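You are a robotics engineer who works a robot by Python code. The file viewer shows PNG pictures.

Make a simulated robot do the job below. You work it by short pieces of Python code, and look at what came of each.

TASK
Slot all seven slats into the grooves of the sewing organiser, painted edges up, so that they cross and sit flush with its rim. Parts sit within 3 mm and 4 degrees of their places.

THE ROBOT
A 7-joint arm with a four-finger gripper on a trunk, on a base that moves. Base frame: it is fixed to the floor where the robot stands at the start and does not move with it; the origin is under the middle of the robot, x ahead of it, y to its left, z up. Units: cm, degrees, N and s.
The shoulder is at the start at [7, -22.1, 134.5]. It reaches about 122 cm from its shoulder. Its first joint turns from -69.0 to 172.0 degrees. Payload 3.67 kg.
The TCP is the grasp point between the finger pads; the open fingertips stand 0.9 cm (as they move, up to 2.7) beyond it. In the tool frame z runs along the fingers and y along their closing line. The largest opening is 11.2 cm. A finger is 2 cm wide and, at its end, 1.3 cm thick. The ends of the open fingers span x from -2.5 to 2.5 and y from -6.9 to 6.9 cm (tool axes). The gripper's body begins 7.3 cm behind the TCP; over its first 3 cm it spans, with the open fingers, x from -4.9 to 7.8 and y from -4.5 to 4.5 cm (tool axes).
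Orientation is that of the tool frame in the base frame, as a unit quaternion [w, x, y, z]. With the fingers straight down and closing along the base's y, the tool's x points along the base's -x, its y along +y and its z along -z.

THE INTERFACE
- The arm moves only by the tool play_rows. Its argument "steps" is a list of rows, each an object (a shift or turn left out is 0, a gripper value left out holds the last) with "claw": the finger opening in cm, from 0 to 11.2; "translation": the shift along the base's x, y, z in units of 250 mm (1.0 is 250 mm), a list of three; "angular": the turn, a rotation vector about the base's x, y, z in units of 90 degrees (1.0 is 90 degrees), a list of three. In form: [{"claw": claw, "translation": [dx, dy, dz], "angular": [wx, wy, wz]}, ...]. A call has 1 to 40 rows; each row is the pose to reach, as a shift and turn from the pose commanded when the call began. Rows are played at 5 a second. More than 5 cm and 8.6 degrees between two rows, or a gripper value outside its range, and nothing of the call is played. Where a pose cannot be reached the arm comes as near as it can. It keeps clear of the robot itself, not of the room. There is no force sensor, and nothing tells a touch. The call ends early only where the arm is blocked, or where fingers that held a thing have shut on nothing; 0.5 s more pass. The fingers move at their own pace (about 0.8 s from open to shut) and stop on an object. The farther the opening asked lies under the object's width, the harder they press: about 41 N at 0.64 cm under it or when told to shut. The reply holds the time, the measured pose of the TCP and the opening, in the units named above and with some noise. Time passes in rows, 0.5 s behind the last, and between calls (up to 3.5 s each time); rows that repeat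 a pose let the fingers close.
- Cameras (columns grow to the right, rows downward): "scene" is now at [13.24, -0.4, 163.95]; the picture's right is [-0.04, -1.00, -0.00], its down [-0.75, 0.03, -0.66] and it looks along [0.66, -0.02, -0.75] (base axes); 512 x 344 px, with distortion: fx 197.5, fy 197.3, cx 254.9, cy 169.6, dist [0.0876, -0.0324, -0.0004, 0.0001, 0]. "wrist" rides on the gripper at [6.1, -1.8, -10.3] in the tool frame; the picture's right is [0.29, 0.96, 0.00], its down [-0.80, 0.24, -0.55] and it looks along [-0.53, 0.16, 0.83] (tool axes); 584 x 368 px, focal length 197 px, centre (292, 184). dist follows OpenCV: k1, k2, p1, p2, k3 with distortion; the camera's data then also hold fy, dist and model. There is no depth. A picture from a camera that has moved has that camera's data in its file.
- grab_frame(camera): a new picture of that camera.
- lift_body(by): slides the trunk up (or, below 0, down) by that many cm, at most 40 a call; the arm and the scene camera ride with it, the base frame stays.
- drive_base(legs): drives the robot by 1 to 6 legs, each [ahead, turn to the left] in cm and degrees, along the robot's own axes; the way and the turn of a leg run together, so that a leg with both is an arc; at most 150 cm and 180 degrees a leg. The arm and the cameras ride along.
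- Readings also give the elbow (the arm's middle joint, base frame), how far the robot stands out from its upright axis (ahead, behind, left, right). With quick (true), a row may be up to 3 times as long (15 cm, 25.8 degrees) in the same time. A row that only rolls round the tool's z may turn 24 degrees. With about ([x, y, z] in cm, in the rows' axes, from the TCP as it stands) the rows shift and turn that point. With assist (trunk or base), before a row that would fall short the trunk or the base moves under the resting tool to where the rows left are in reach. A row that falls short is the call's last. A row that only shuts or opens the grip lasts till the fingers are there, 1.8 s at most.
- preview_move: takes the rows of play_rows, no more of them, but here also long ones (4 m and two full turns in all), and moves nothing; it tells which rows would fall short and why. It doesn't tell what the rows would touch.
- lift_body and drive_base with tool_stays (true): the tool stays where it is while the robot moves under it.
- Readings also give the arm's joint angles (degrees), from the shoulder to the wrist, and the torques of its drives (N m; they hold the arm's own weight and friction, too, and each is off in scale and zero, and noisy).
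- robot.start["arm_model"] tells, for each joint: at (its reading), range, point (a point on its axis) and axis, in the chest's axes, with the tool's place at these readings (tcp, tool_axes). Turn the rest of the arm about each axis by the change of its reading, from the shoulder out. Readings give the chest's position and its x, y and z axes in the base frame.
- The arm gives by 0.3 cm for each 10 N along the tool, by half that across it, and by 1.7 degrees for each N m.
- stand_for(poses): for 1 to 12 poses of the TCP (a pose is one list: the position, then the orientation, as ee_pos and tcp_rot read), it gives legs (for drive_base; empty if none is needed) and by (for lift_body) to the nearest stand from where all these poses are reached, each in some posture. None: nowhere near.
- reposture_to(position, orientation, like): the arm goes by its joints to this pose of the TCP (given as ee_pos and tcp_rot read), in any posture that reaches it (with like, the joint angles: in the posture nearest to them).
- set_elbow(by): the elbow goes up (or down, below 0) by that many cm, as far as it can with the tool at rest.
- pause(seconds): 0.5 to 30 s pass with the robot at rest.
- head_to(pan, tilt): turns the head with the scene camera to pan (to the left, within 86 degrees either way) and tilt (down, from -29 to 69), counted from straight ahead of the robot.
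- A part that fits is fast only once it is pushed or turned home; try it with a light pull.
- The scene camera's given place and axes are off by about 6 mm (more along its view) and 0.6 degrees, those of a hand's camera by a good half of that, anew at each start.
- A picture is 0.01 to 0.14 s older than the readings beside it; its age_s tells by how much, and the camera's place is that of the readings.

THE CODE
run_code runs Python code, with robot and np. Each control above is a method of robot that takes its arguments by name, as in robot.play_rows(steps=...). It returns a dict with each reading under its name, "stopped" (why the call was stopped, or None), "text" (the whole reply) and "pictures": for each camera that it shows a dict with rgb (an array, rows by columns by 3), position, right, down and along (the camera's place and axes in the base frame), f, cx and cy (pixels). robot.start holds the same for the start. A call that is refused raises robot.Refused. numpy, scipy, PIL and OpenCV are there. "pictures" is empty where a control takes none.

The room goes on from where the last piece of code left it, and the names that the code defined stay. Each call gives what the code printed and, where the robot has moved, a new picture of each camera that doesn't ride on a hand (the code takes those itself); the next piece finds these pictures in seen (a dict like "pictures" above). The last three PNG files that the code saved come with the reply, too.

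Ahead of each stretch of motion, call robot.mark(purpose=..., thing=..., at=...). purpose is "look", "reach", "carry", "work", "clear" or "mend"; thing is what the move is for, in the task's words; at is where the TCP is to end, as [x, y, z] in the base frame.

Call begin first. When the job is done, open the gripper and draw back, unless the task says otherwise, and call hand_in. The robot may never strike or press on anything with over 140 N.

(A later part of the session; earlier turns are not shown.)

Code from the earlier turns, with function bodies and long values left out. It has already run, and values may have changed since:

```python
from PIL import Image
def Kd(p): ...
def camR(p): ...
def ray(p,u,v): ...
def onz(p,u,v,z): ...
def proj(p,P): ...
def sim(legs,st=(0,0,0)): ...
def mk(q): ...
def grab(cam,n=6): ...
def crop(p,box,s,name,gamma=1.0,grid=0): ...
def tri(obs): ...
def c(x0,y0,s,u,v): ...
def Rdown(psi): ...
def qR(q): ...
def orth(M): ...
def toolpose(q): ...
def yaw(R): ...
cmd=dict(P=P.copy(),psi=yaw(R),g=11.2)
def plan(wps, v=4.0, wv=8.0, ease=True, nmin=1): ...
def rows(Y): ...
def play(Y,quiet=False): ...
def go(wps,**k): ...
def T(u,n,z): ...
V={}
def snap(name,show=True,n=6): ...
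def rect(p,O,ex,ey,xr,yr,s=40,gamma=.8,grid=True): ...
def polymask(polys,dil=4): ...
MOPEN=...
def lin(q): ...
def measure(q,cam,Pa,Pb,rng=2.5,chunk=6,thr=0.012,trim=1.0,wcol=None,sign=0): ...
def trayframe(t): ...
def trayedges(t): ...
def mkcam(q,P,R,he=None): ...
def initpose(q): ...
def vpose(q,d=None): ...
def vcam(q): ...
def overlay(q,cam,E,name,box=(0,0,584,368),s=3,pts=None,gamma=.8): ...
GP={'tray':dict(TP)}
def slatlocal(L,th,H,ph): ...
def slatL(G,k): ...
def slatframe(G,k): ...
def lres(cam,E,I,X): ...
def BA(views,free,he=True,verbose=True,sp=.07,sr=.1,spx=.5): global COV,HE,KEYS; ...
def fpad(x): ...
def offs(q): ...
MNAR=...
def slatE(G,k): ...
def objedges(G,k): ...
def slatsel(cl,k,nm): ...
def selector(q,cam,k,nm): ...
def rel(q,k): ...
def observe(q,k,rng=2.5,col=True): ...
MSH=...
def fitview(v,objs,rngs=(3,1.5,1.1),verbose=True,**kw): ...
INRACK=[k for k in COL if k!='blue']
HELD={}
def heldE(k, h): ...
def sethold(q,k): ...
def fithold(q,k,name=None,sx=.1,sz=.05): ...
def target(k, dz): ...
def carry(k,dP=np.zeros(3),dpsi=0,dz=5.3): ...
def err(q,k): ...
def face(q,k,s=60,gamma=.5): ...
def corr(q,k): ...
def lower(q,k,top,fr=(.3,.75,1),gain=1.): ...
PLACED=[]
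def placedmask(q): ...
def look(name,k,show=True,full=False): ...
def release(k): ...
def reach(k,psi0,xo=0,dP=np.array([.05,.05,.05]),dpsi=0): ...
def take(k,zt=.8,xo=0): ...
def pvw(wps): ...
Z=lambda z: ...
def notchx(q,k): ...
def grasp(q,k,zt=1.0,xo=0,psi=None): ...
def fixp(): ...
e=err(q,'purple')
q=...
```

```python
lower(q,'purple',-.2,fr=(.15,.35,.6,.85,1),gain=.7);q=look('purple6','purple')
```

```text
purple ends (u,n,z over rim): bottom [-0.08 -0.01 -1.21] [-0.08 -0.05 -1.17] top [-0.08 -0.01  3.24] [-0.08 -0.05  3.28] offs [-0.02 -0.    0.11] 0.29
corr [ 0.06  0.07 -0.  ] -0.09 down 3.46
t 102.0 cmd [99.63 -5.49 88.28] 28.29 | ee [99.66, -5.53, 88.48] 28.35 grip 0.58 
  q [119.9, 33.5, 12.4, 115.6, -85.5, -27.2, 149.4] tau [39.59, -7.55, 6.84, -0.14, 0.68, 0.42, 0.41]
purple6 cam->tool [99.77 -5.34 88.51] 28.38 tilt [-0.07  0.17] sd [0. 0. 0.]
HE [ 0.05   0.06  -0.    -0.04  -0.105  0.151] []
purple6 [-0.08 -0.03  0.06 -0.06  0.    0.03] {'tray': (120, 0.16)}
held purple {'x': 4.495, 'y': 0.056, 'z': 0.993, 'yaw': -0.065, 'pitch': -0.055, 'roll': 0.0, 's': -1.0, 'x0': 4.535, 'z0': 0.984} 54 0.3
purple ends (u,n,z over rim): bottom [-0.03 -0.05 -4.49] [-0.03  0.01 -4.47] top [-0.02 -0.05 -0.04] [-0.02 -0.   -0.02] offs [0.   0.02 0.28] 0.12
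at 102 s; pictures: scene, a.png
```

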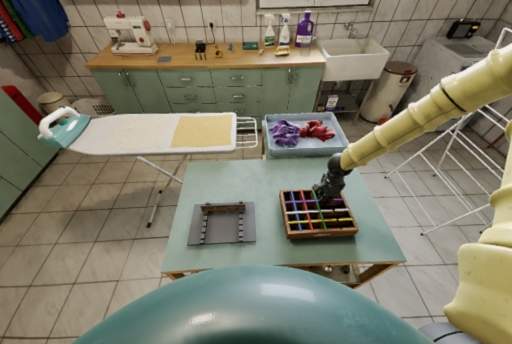

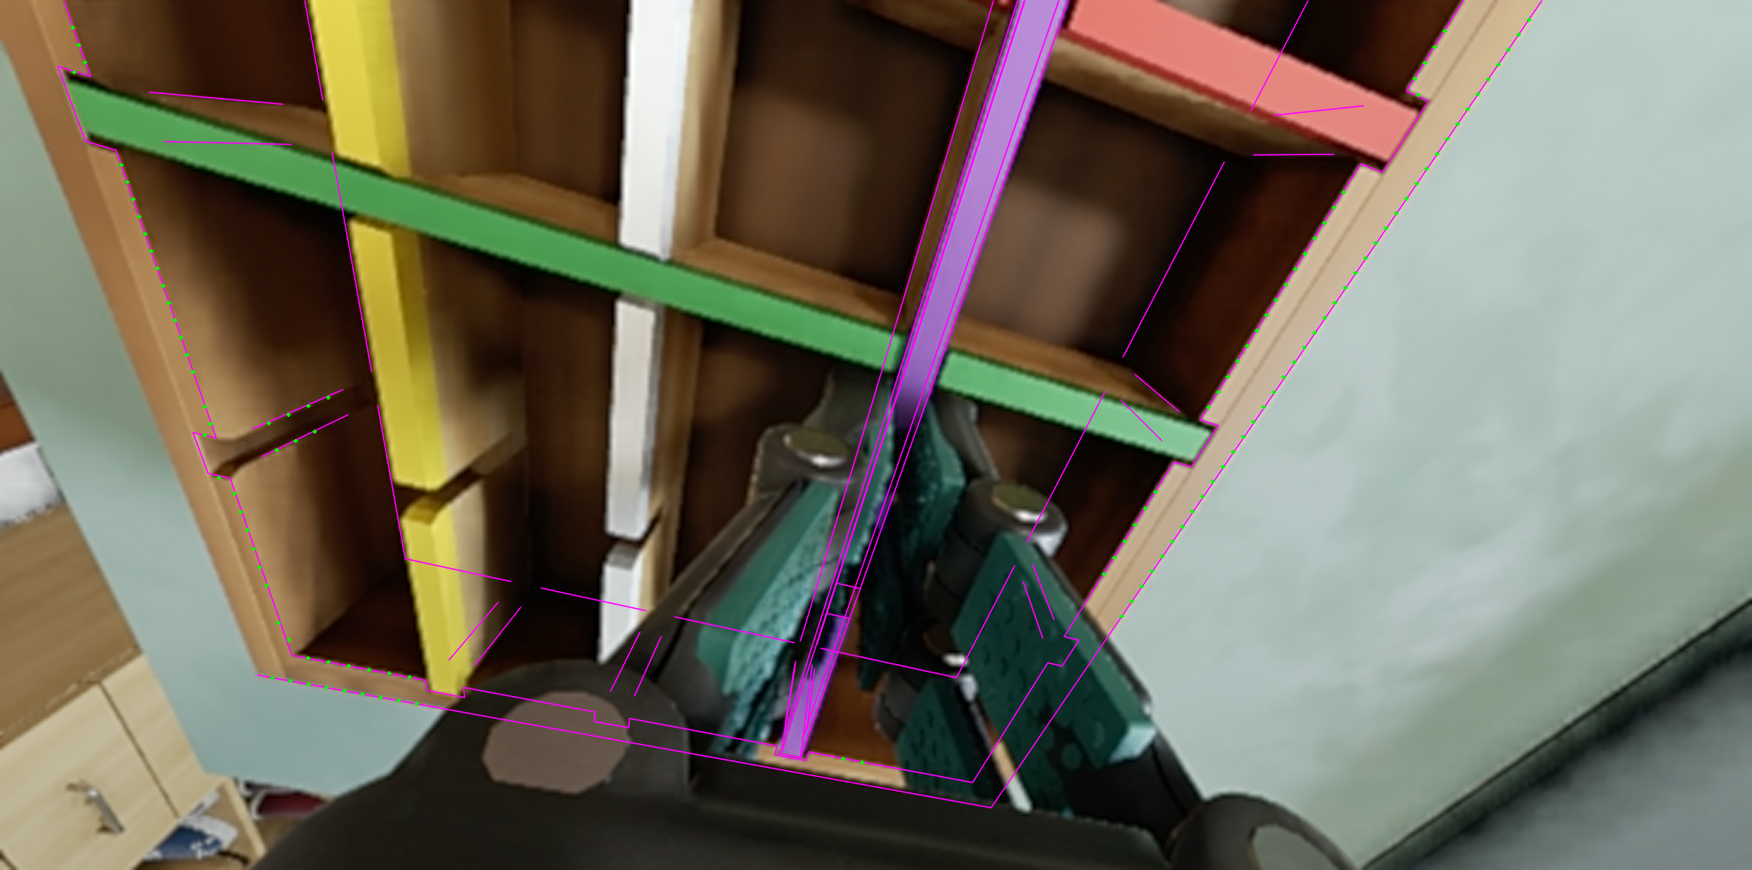

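```python
release('purple');q=reach('black',180,xo=-1.38,dP=np.array([.22,.03,.03]),dpsi=.05)
```

```text
25 every row is in reach
t 108.8 cmd [137.99  14.69  90.9 ] 207.15 | ee [137.93, 14.59, 90.97] -152.93 grip 1.4 
  q [106.7, 4.4, 45.4, 106.6, -82.4, -44.7, 1.6] tau [50.85, 5.95, 11.17, -0.9, 0.28, -0.18, 0.34]
black1 cam->tool [138.04  14.67  90.9 ] -152.82 tilt [-0.2   0.21] sd [0. 0. 0.]
HE [ 0.05   0.06  -0.    -0.04  -0.105  0.151] []
black1 [ 0.04 -0.13  0.05 -0.   -0.01  0.02] {'black': (49, 0.06)}
HE [ 0.05  0.06 -0.   -0.04 -0.11  0.14] [ 0.04 -0.1   0.02 -0.01 -0.02  0.02]
black in tool: centre [-1.643  0.084  3.729] axis [-1.      0.0009 -0.0007] tool tilt [0.04 0.31] offs (array([ 0.0302, -0.1665,  0.0635]), np.float64(0.0008694738537542435))
at 109 s; pictures: scene, a.png
```

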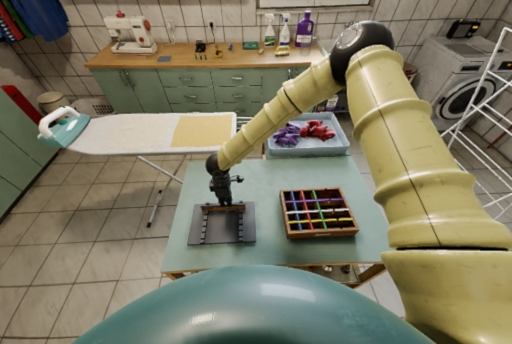

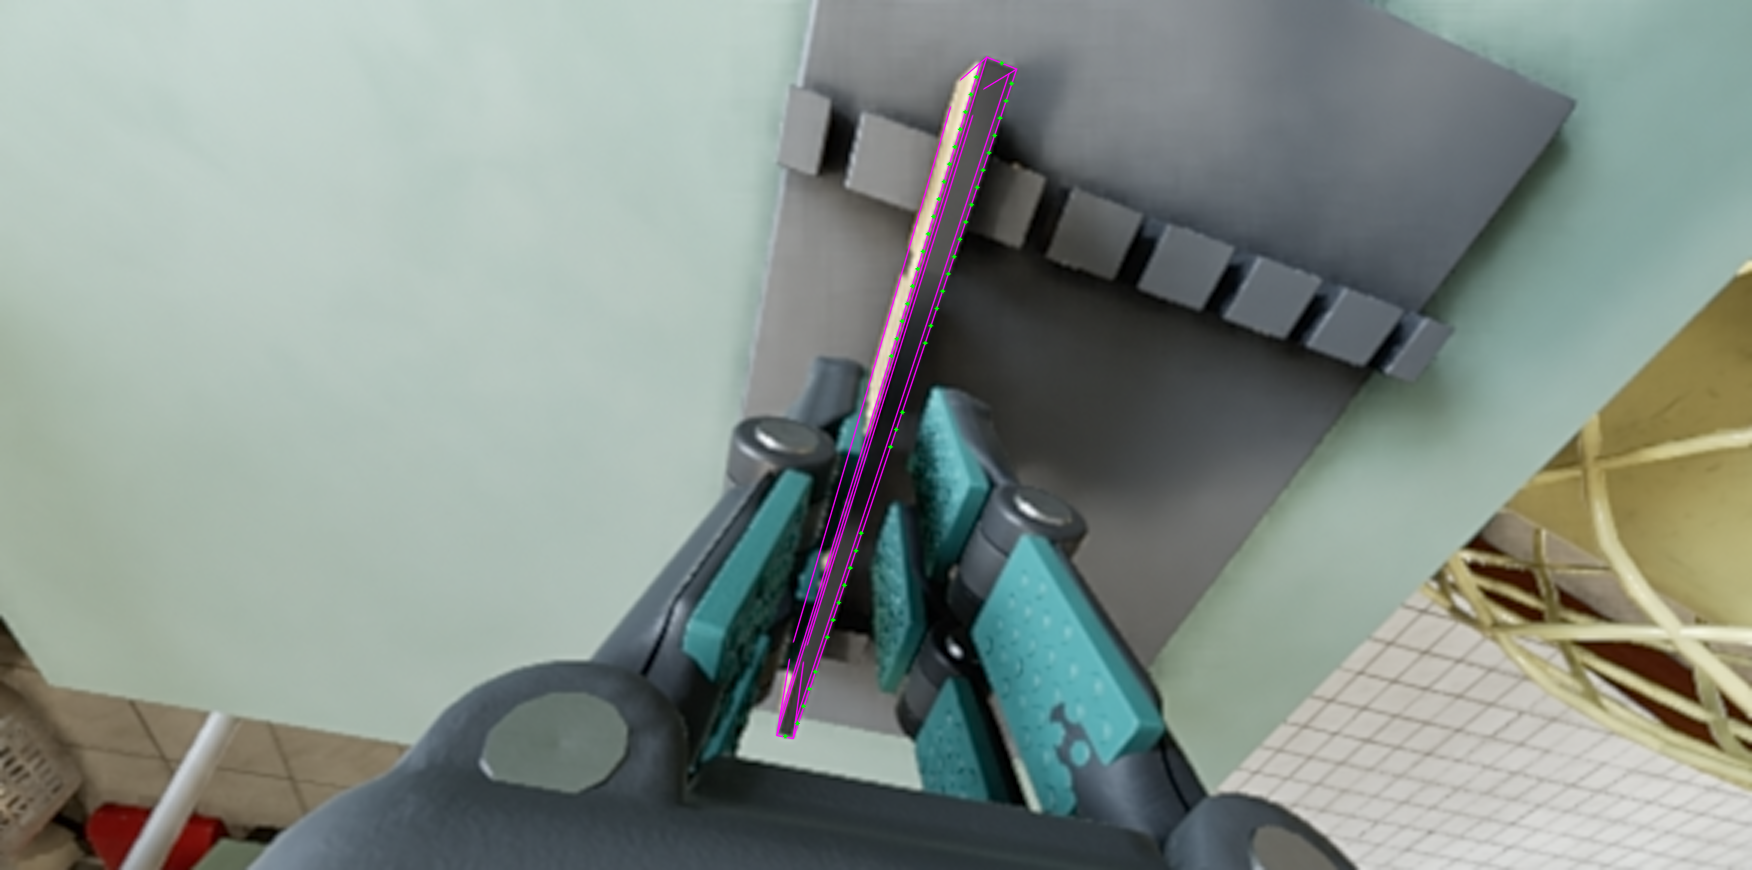

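```python
dP,dpsi=offs(q);dP=.5*dP+.5*np.array([.14,-.03,.05]);O,R=slatframe(GP,'black');P=O-1.36*R[:,0]+[0,0,.95]-dP;psi=GP['black']['a']+180;d=P-cmd['P'];print(d,psi-cmd['psi'])
play(np.array([np.r_[P[:2],cmd['P'][2]+f*d[2],psi,cmd['g']] for f in(.12,.35,.65,.9,1)]))
q=snap('black1b',False);initpose(q);q['mask']=MNAR;fitview('black1b',['black'],rngs=(4,2,1.1),sp=.15);rel(q,'black');sethold(q,'black')
Pq,Rq=vpose(q);HELD['black']['y']=((O-Pq)@Rq)[1];notchx(q,'black');print(GP['dim'])
overlay(q,vcam(q),objedges(GP,'black')[1],'a.png',(230,0,400,260),4,q['obs']['black'][1]);
```

```text
[ 0.1475  0.1504 -2.7726] 0.05425618706868818
t 110.1 cmd [138.14  14.84  88.12] 207.2 | ee [138.22, 14.83, 88.31] -152.93 grip 1.4 
  q [104.4, 3.3, 44.3, 105.0, -84.4, -43.5, 2.8] tau [50.95, 5.65, 11.13, -1.35, 0.34, -0.2, 0.44]
black1b cam->tool [138.06  14.82  88.13] -153.08 tilt [-0.09  0.23] sd [0. 0. 0.]
HE [ 0.05   0.058 -0.    -0.04  -0.106  0.14 ] []
black1b [ 0.06 -0.14  0.   -0.   -0.01  0.03] {'black': (55, 0.05)}
black in tool: centre [-1.408  0.045  0.991] axis [-1.      0.0031  0.    ] tool tilt [-0.   0.3] offs (array([ 0.063 , -0.161 ,  0.0978]), np.float64(-0.17620265998698414))
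 notch n2 at 4.38 edges 4.03 4.68 -> x -1.433 strength [9.2 9.4]
{'Ls': np.float64(19.67060465578782), 'Ll': np.float64(26.61072591972795), 'th': np.float64(0.5950439765657659), 'H': 4.4, 'ph': np.float64(0.7309877158515299), 'nw': np.float64(0.9717600284774818)}
at 110 s; pictures: scene, a.png
```

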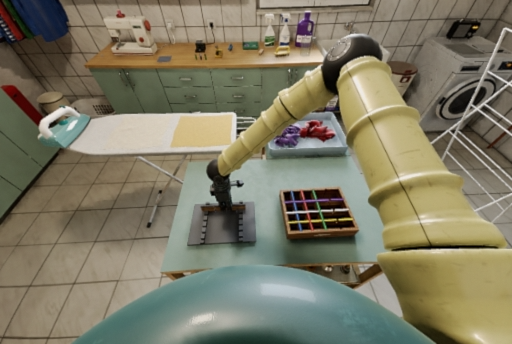

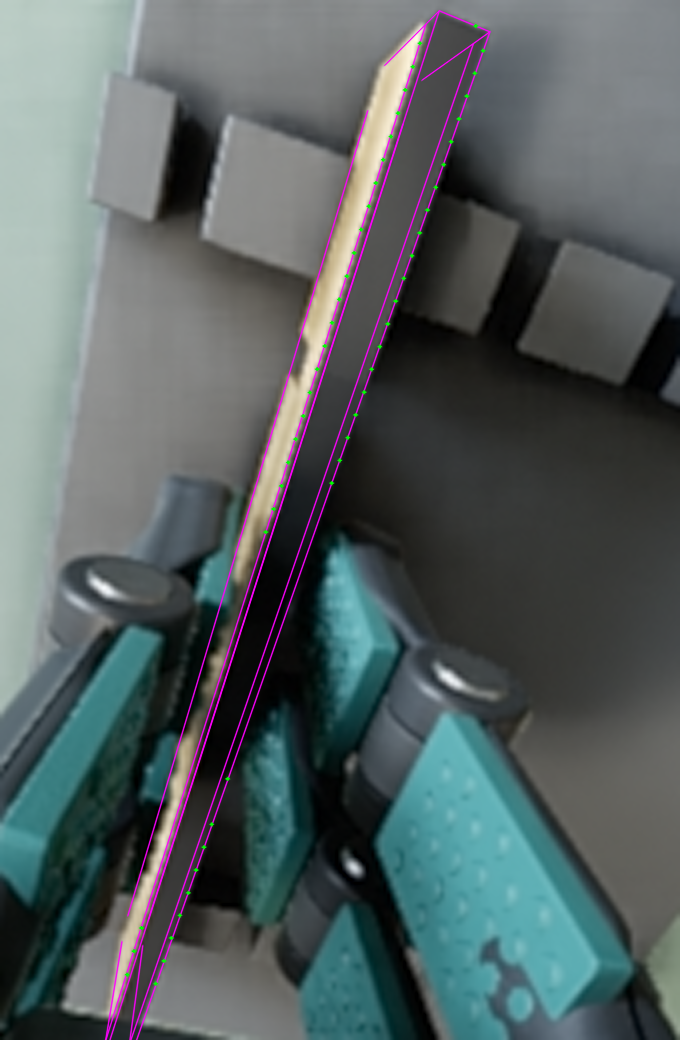

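```python
r=play(np.array([np.r_[cmd['P']+.02*R[:,0],cmd['psi'],0]]));assert .4<r['grip_width']<.75
q=snap('black2',False);initpose(q);q['mask']=MSH;INRACK.remove('black');fithold(q,'black');notchx(q,'black')
carry('black',np.array([.15,-.1,.08]),0.,dz=5.15);q=look('black3','black',full=True);notchx(q,'black')
```

```text
t 110.9 cmd [138.16  14.85  88.12] 207.2 | ee [138.28, 14.85, 88.29] -152.93 grip 0.6 
  q [104.4, 3.1, 44.3, 105.0, -84.5, -43.5, 2.9] tau [51.1, 5.66, 11.86, -1.37, 0.38, -0.11, 0.35]
black2 cam->tool [138.19  14.95  88.08] -152.93 tilt [-0.1   0.18] sd [0. 0. 0.]
held black {'x': -1.408, 'y': 0.02, 'z': 0.995, 'yaw': 0.009, 'pitch': -0.004, 'roll': 0.0, 's': -1.0, 'x0': -1.408, 'z0': 0.991} 53 0.06
 notch n2 at 4.38 edges 4.16 4.8 -> x -1.308 strength [ 9.3 11.1]
psi 207.20020544852537 -> 118.60112693832451
18 every row is in reach
t 115.1 cmd [94.65 -2.11 93.66] 118.6 | ee [94.77, -2.13, 93.63] 118.5 grip 0.6 
  q [127.3, 47.5, 14.0, 124.1, -93.0, -38.7, 59.3] tau [36.9, -12.74, 9.19, 0.32, 0.35, -0.17, 0.38]
black3 cam->tool [94.75 -2.04 93.53] 118.56 tilt [ 0.12 -0.01] sd [0. 0. 0.]
HE [ 0.05   0.058 -0.    -0.04  -0.106  0.14 ] []
black3 [ 0.03 -0.03  0.06  0.02 -0.04 -0.04] {'tray': (170, 0.1)}
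tray {'cx': 101.79, 'cy': 0.0, 'a': 28.59, 'z': 87.59, 'L': 28.11, 'W': 21.11, 'wall': 1.07, 'gd': 0.42, 'mw': 0.95, 'gw': 0.68, 'fl': 4.44, 'u0': 8.81, 'u1': 4.21, 'u2': -1.19, 'u3': -7.18, 'n0': -3.81, 'n1': 1.38, 'n2': 5.79} HE [ 0.05  0.06 -0.   -0.05 -0.11  0.15] [ 0.02 -0.03  0.04  0.02 -0.06 -0.04]
held black {'x': -1.408, 'y': 0.017, 'z': 0.991, 'yaw': 0.04, 'pitch': -0.0, 'roll': 0.0, 's': -1.0, 'x0': -1.408, 'z0': 0.991} 48 0.09
black ends (u,n,z over rim): bottom [0.07 0.08 0.58] [0.02 0.08 0.61] top [0.05 0.09 5.03] [0.01 0.09 5.06] offs [ 0.13 -0.   -0.04] -0.11
 notch n2 at 4.38 edges 4.22 4.81 -> x -1.273 strength [6.  5.1]
at 115 s; pictures: scene, a.png
```

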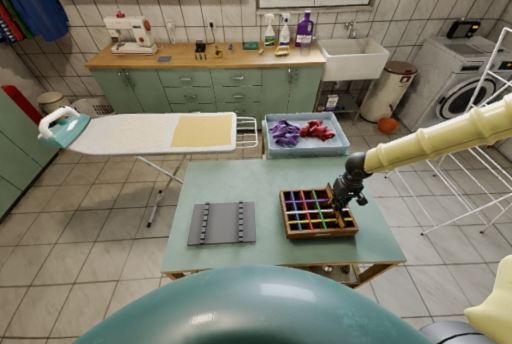

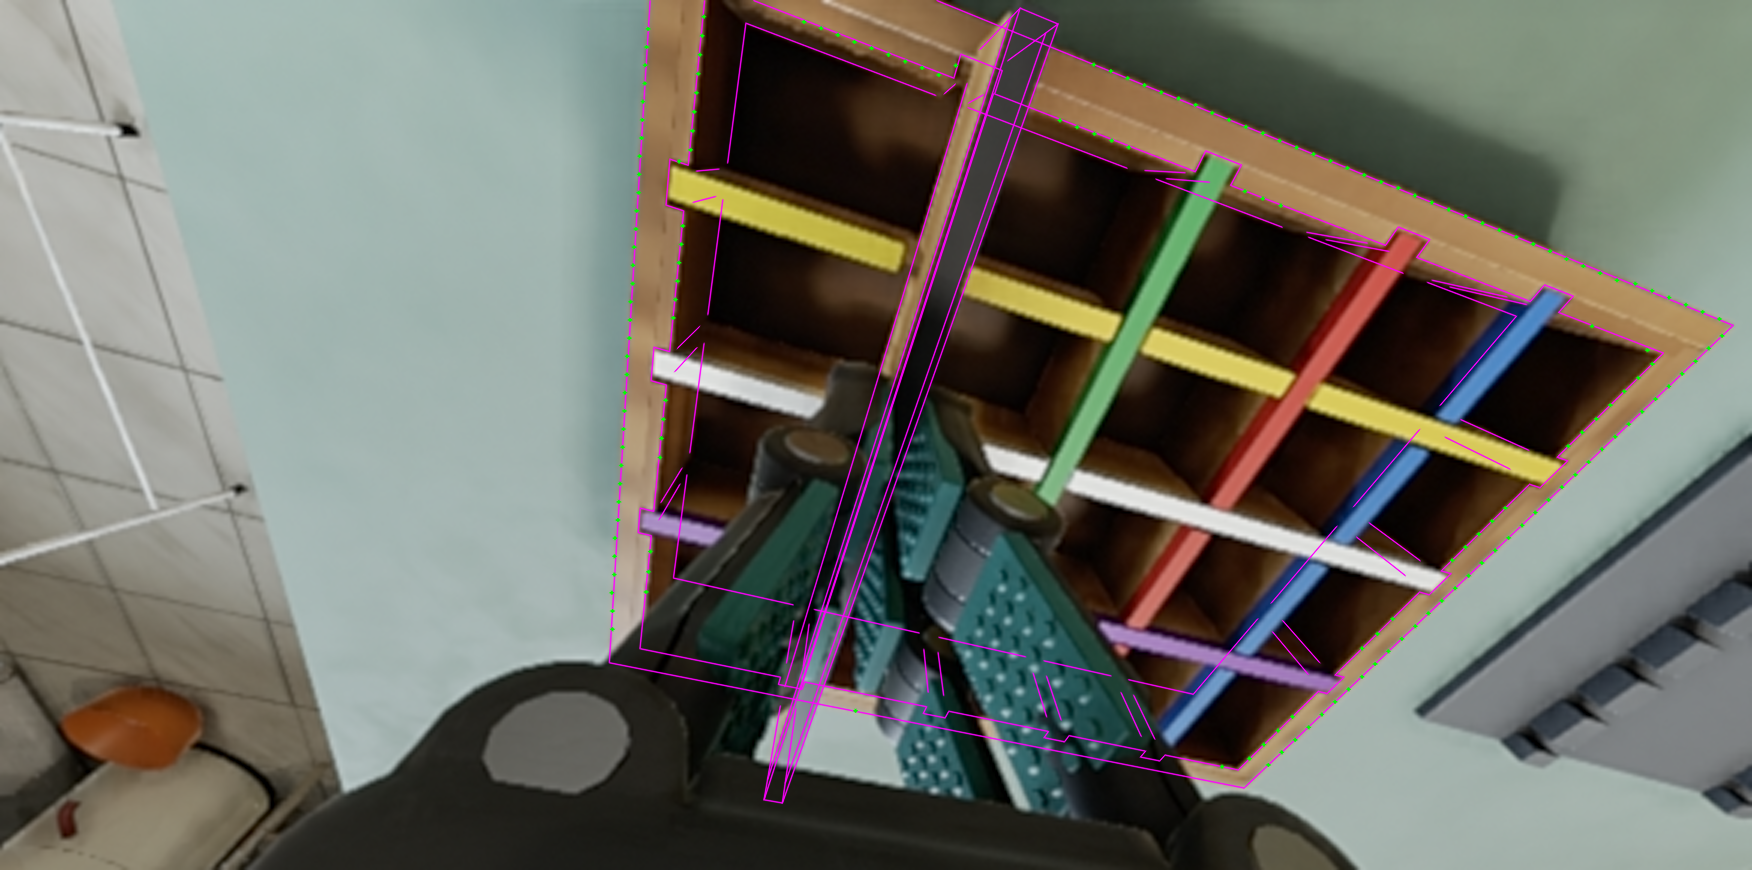

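```python
ims=[]
for v in('black1b','black2','black3'):
    cam=mkcam(V[v],np.zeros(3),np.eye(3));ims.append(rect(cam,(0,0,.99),(1,0,0),(0,1,0),(2,10),(-1.2,1),150,.55))
    for x,g in measure(dict(V[v],mask=MSH),cam,np.array([8.48,-.2,.99]),np.array([8.48,.3,.99]),rng=2.5,thr=.003,trim=.5,chunk=4):
        d=ray(cam,*x);o=cam['position'];print(v,(o+d*(.99-o[2])/d[2]).round(3),g.round(3))
Image.fromarray(np.vstack(ims)).save('a.png')
```

```text
at 115 s; pictures: a.png
```

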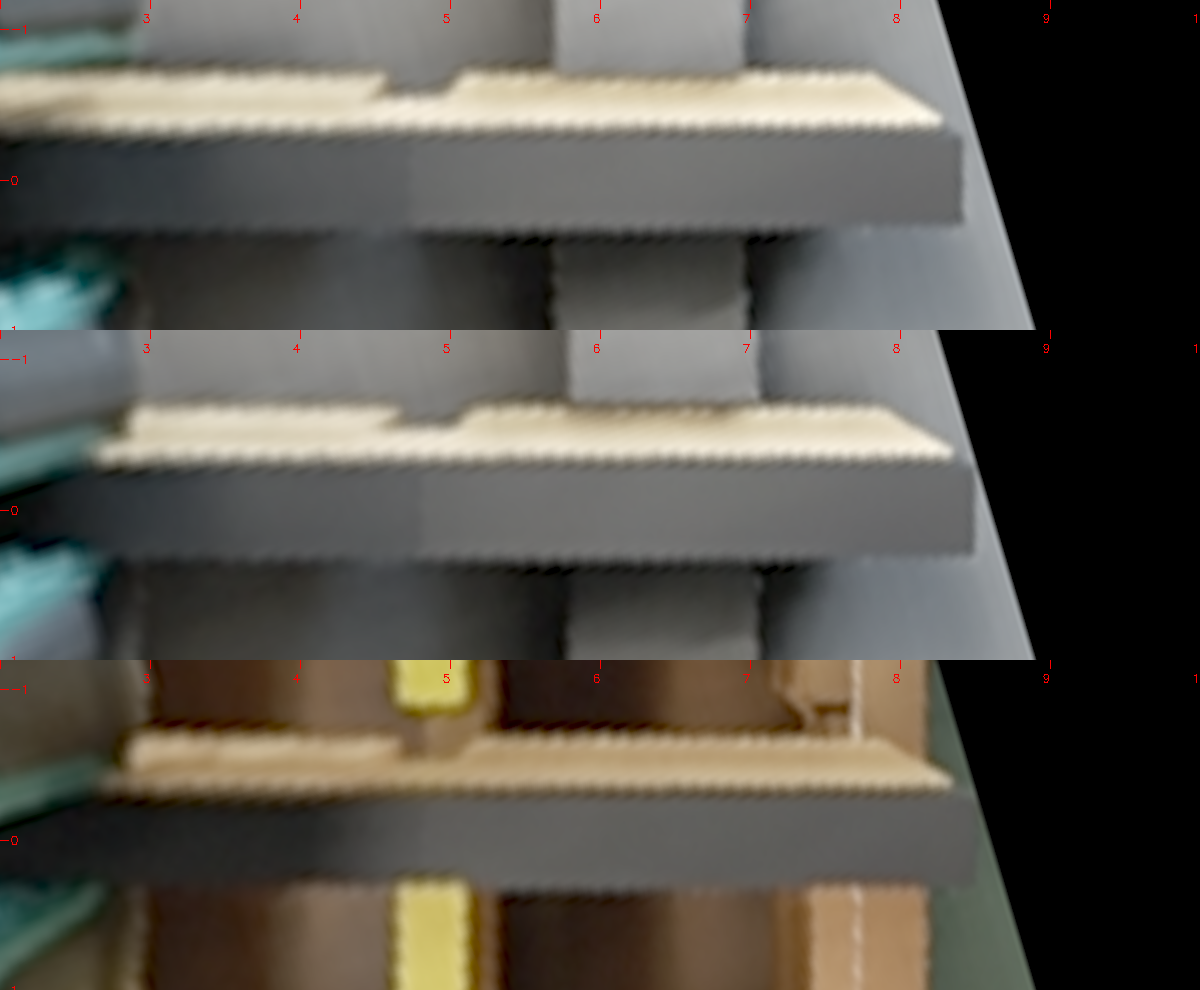

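```python
HELD['black'].update(x=-1.32,x0=-1.32)
lower(V['black3'],'black',3.3,fr=(.08,.28,.62,1),gain=.8);q=look('black5','black');notchx(q,'black')
```

```text
black ends (u,n,z over rim): bottom [0.07 0.17 0.58] [0.02 0.17 0.61] top [0.05 0.18 5.03] [0.01 0.18 5.06] offs [ 0.13 -0.   -0.04] -0.11
corr [ 0.04 -0.17 -0.  ] 0.13 down 1.75
t 116.3 cmd [94.68 -2.25 91.92] 118.71 | ee [94.71, -2.31, 91.94] 118.66 grip 0.6 
  q [125.2, 47.0, 14.0, 123.2, -94.6, -37.1, 60.2] tau [36.73, -10.79, 6.96, 0.6, 0.45, -0.79, 0.51]
black5 cam->tool [94.61 -2.12 91.91] 118.54 tilt [0.36 0.14] sd [0. 0. 0.]
HE [ 0.049  0.056 -0.    -0.051 -0.106  0.149] []
black5 [ 0.05 -0.07 -0.02 -0.05 -0.07  0.01] {'tray': (171, 0.1)}
held black {'x': -1.32, 'y': 0.024, 'z': 0.992, 'yaw': -0.018, 'pitch': -0.0, 'roll': 0.0, 's': -1.0, 'x0': -1.32, 'z0': 0.991} 50 0.07
black ends (u,n,z over rim): bottom [-0.07  0.05 -1.15] [-0.06  0.05 -1.11] top [-0.11  0.06  3.3 ] [-0.09  0.06  3.34] offs [ 0.03 -0.04 -0.01] -0.1
 notch n2 at 4.47 edges 4.13 4.47 -> x -1.49 strength [7.8 2.9]
at 116 s; pictures: scene, a.png
```

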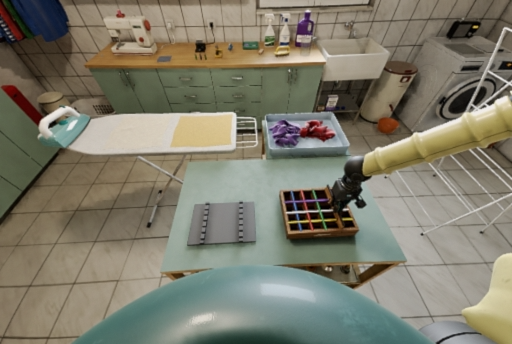

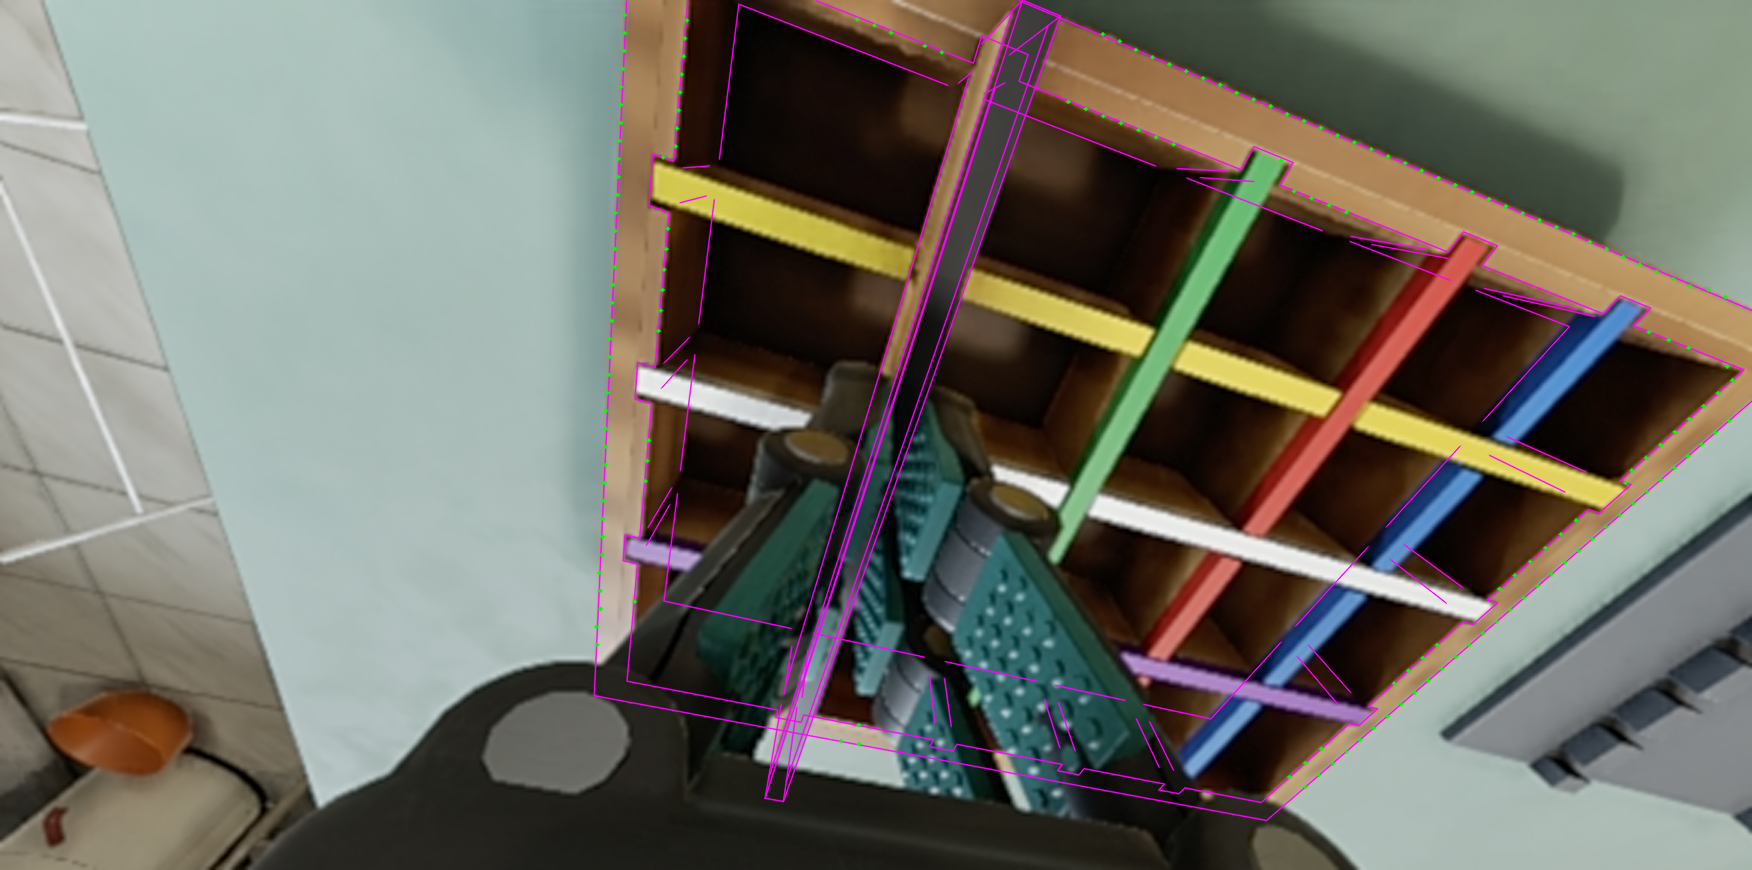

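```python
lower(q,'black',.95,fr=(.2,.5,.8,1),gain=.8);q=look('black6','black')
```

```text
black ends (u,n,z over rim): bottom [-0.07  0.05 -1.15] [-0.06  0.05 -1.11] top [-0.11  0.06  3.3 ] [-0.09  0.06  3.34] offs [ 0.03 -0.04 -0.01] -0.1
corr [ 0.08 -0.01 -0.  ] -0.04 down 2.37
t 117.6 cmd [94.74 -2.26 89.54] 118.67 | ee [94.72, -2.38, 89.64] 118.56 grip 0.6 
  q [121.8, 46.4, 14.8, 121.8, -96.7, -36.0, 61.9] tau [37.4, -10.61, 7.6, -0.68, 0.12, -0.6, 0.39]
black6 cam->tool [94.72 -2.21 89.52] 118.6 tilt [0.14 0.18] sd [0. 0. 0.]
HE [ 0.049  0.056 -0.    -0.051 -0.106  0.149] []
black6 [ 0.02 -0.02 -0.03  0.02 -0.06  0.01] {'tray': (150, 0.08)}
held black {'x': -1.32, 'y': 0.03, 'z': 0.987, 'yaw': -0.052, 'pitch': 0.014, 'roll': 0.0, 's': -1.0, 'x0': -1.32, 'z0': 0.991} 49 0.11
black ends (u,n,z over rim): bottom [-0.06  0.03 -3.47] [-0.05  0.03 -3.49] top [-0.09  0.02  0.98] [-0.07  0.02  0.96] offs [-0.01 -0.06  0.  ] -0.08
at 118 s; pictures: scene, a.png
```

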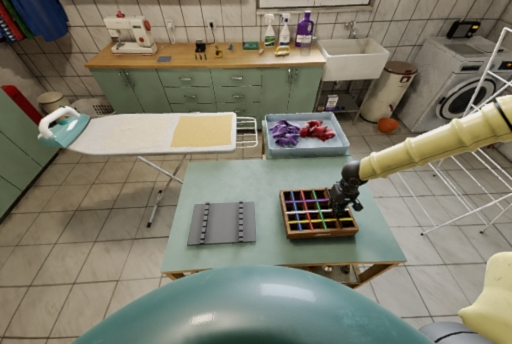

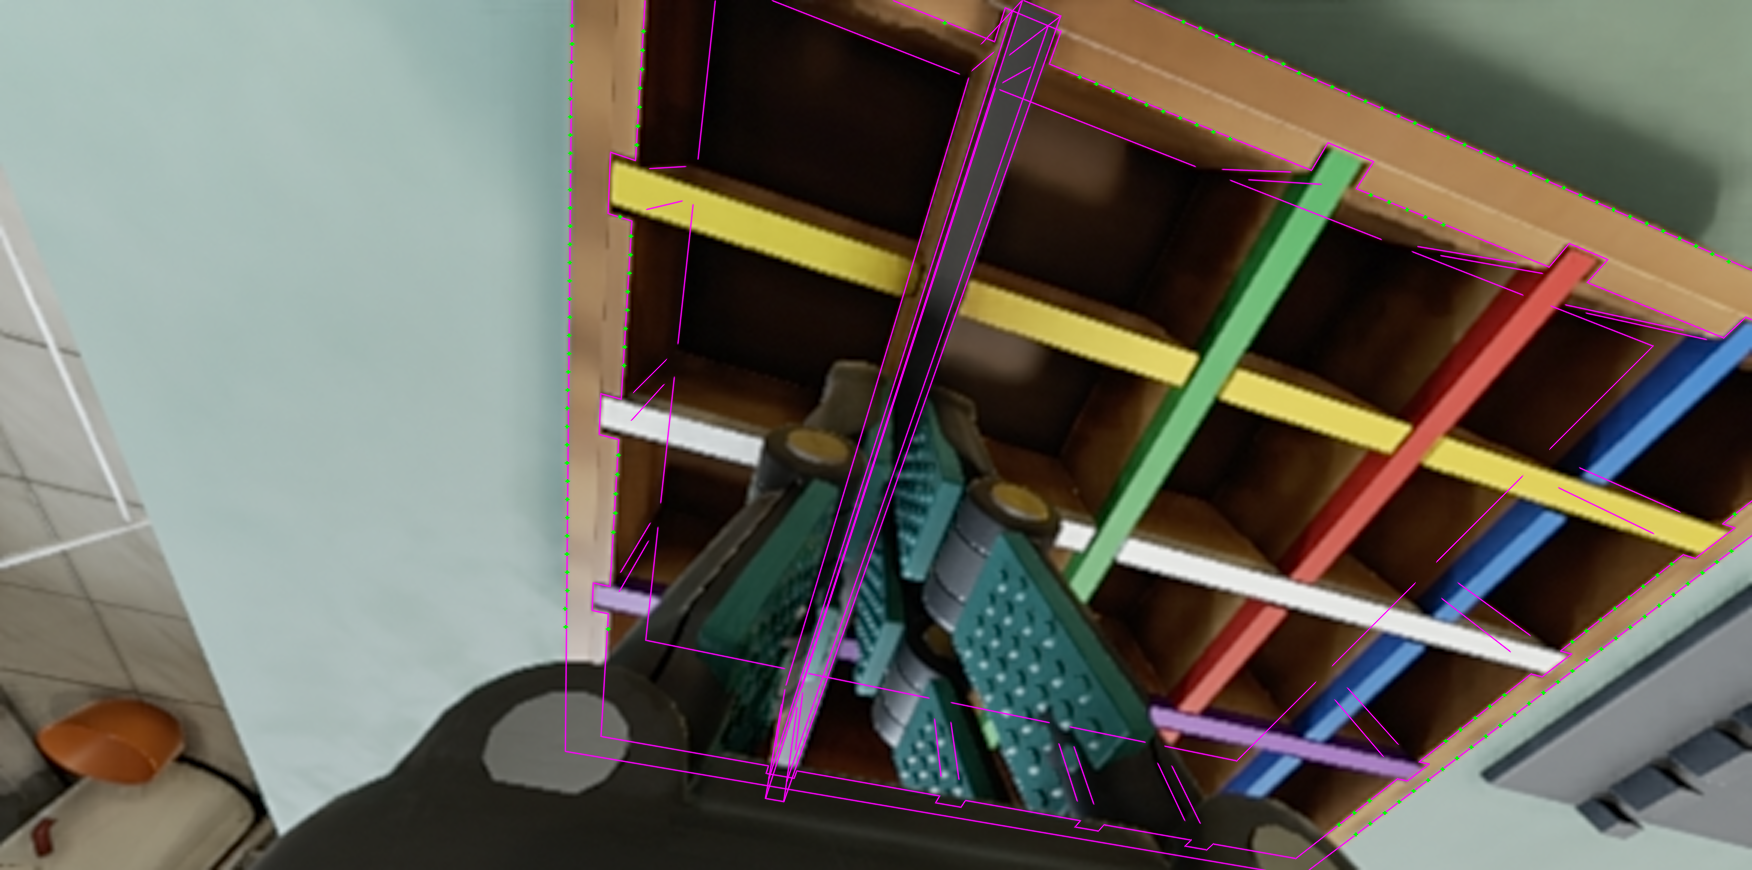

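```python
lower(q,'black',-.27,fr=(.35,.75,1),gain=.6);q=look('black7','black')
```

```text
black ends (u,n,z over rim): bottom [-0.06  0.03 -3.47] [-0.05  0.03 -3.49] top [-0.09  0.02  0.98] [-0.07  0.02  0.96] offs [-0.01 -0.06  0.  ] -0.08
corr [ 0.06  0.   -0.  ] -0.06 down 1.24
t 118.4 cmd [94.78 -2.25 88.3 ] 118.64 | ee [94.72, -2.3, 88.61] 118.56 grip 0.6 
  q [120.5, 46.0, 15.0, 121.2, -97.8, -35.3, 62.9] tau [33.7, -9.87, 6.95, 1.06, 0.34, -0.23, 0.42]
black7 cam->tool [94.8  -2.14 88.51] 118.51 tilt [0.18 0.12] sd [0. 0. 0.]
HE [ 0.049  0.056 -0.    -0.051 -0.106  0.149] []
black7 [-0.01 -0.05  0.03  0.02 -0.06 -0.  ] {'tray': (144, 0.1)}
held black {'x': -1.32, 'y': 0.032, 'z': 0.99, 'yaw': -0.041, 'pitch': 0.006, 'roll': 0.0, 's': -1.0, 'x0': -1.32, 'z0': 0.991} 34 0.07
black ends (u,n,z over rim): bottom [-0.03  0.05 -4.44] [-0.03  0.05 -4.44] top [-0.05  0.05  0.01] [-0.06  0.05  0.01] offs [-0.03 -0.02  0.29] -0.1
at 118 s; pictures: scene, a.png
```

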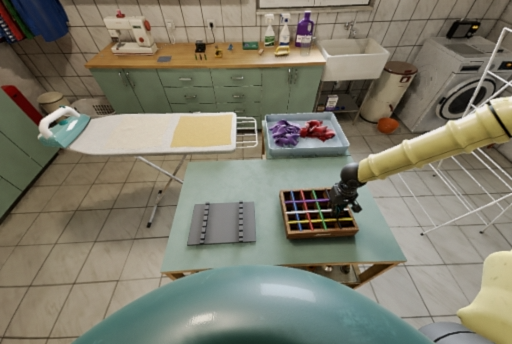

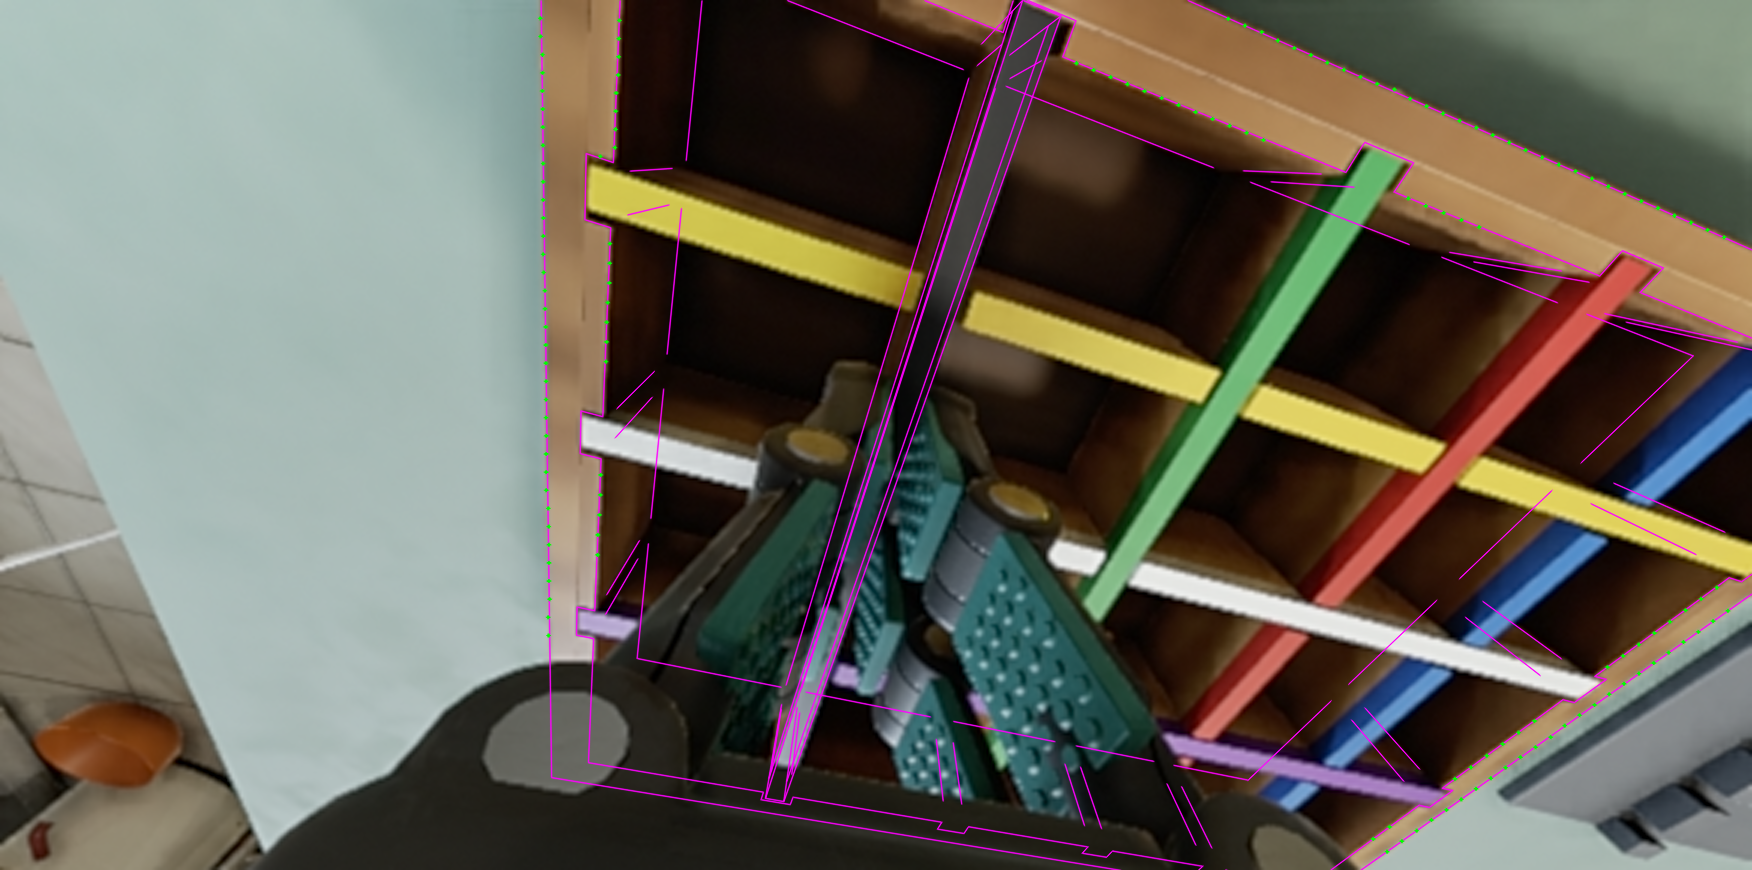

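```python
Ot,Rt=trayframe(GP['tray']);P0=cmd['P'].copy();Pe=P0+Z(16)+Rt[:,0]*4+Rt[:,1]*2.5
robot.mark(purpose='clear',thing='black slat',at=[float(x) for x in Pe.round(2)])
side=Pe-P0-Z(16)
Y=[np.r_[P0+Z(z)+s*side,cmd['psi'],g] for z,s,g in((0,0,1.45),(.6,0,1.45),(1.7,0,1.45),(3.4,0,1.45),(5.8,.04,2.5),(8.8,.25,5.5),(11.8,.55,8.5),(14.3,.82,11.2),(15.6,.96,11.2),(16,1,11.2))]
play(np.array(Y));PLACED.append('black')
q=snap('end');initpose(q);q['mask']=MOPEN|placedmask(q);fitview('end',['tray'],sp=.15)
a=rect(vcam(q),Ot,-Rt[:,0],Rt[:,1],(-15,15),(-11.5,11.5),50,.7);Image.fromarray(a).save('b.png')
```

```text
t 121.3 cmd [ 97.1    1.85 104.3 ] 118.64 | ee [97.23, 1.68, 104.23] 118.56 grip 11.16 
  q [140.1, 47.4, 15.1, 132.1, -84.7, -45.7, 59.0] tau [32.17, -15.95, 10.31, -1.89, 0.43, -0.33, 0.33]
end cam->tool [ 97.26   1.95 104.33] 118.62 tilt [-0.01 -0.16] sd [0. 0. 0.]
HE [ 0.049  0.056 -0.    -0.051 -0.106  0.149] []
end [-0.01 -0.04 -0.03 -0.07 -0.    0.  ] {'tray': (131, 0.09)}
at 121 s; pictures: scene, a.png, b.png
```

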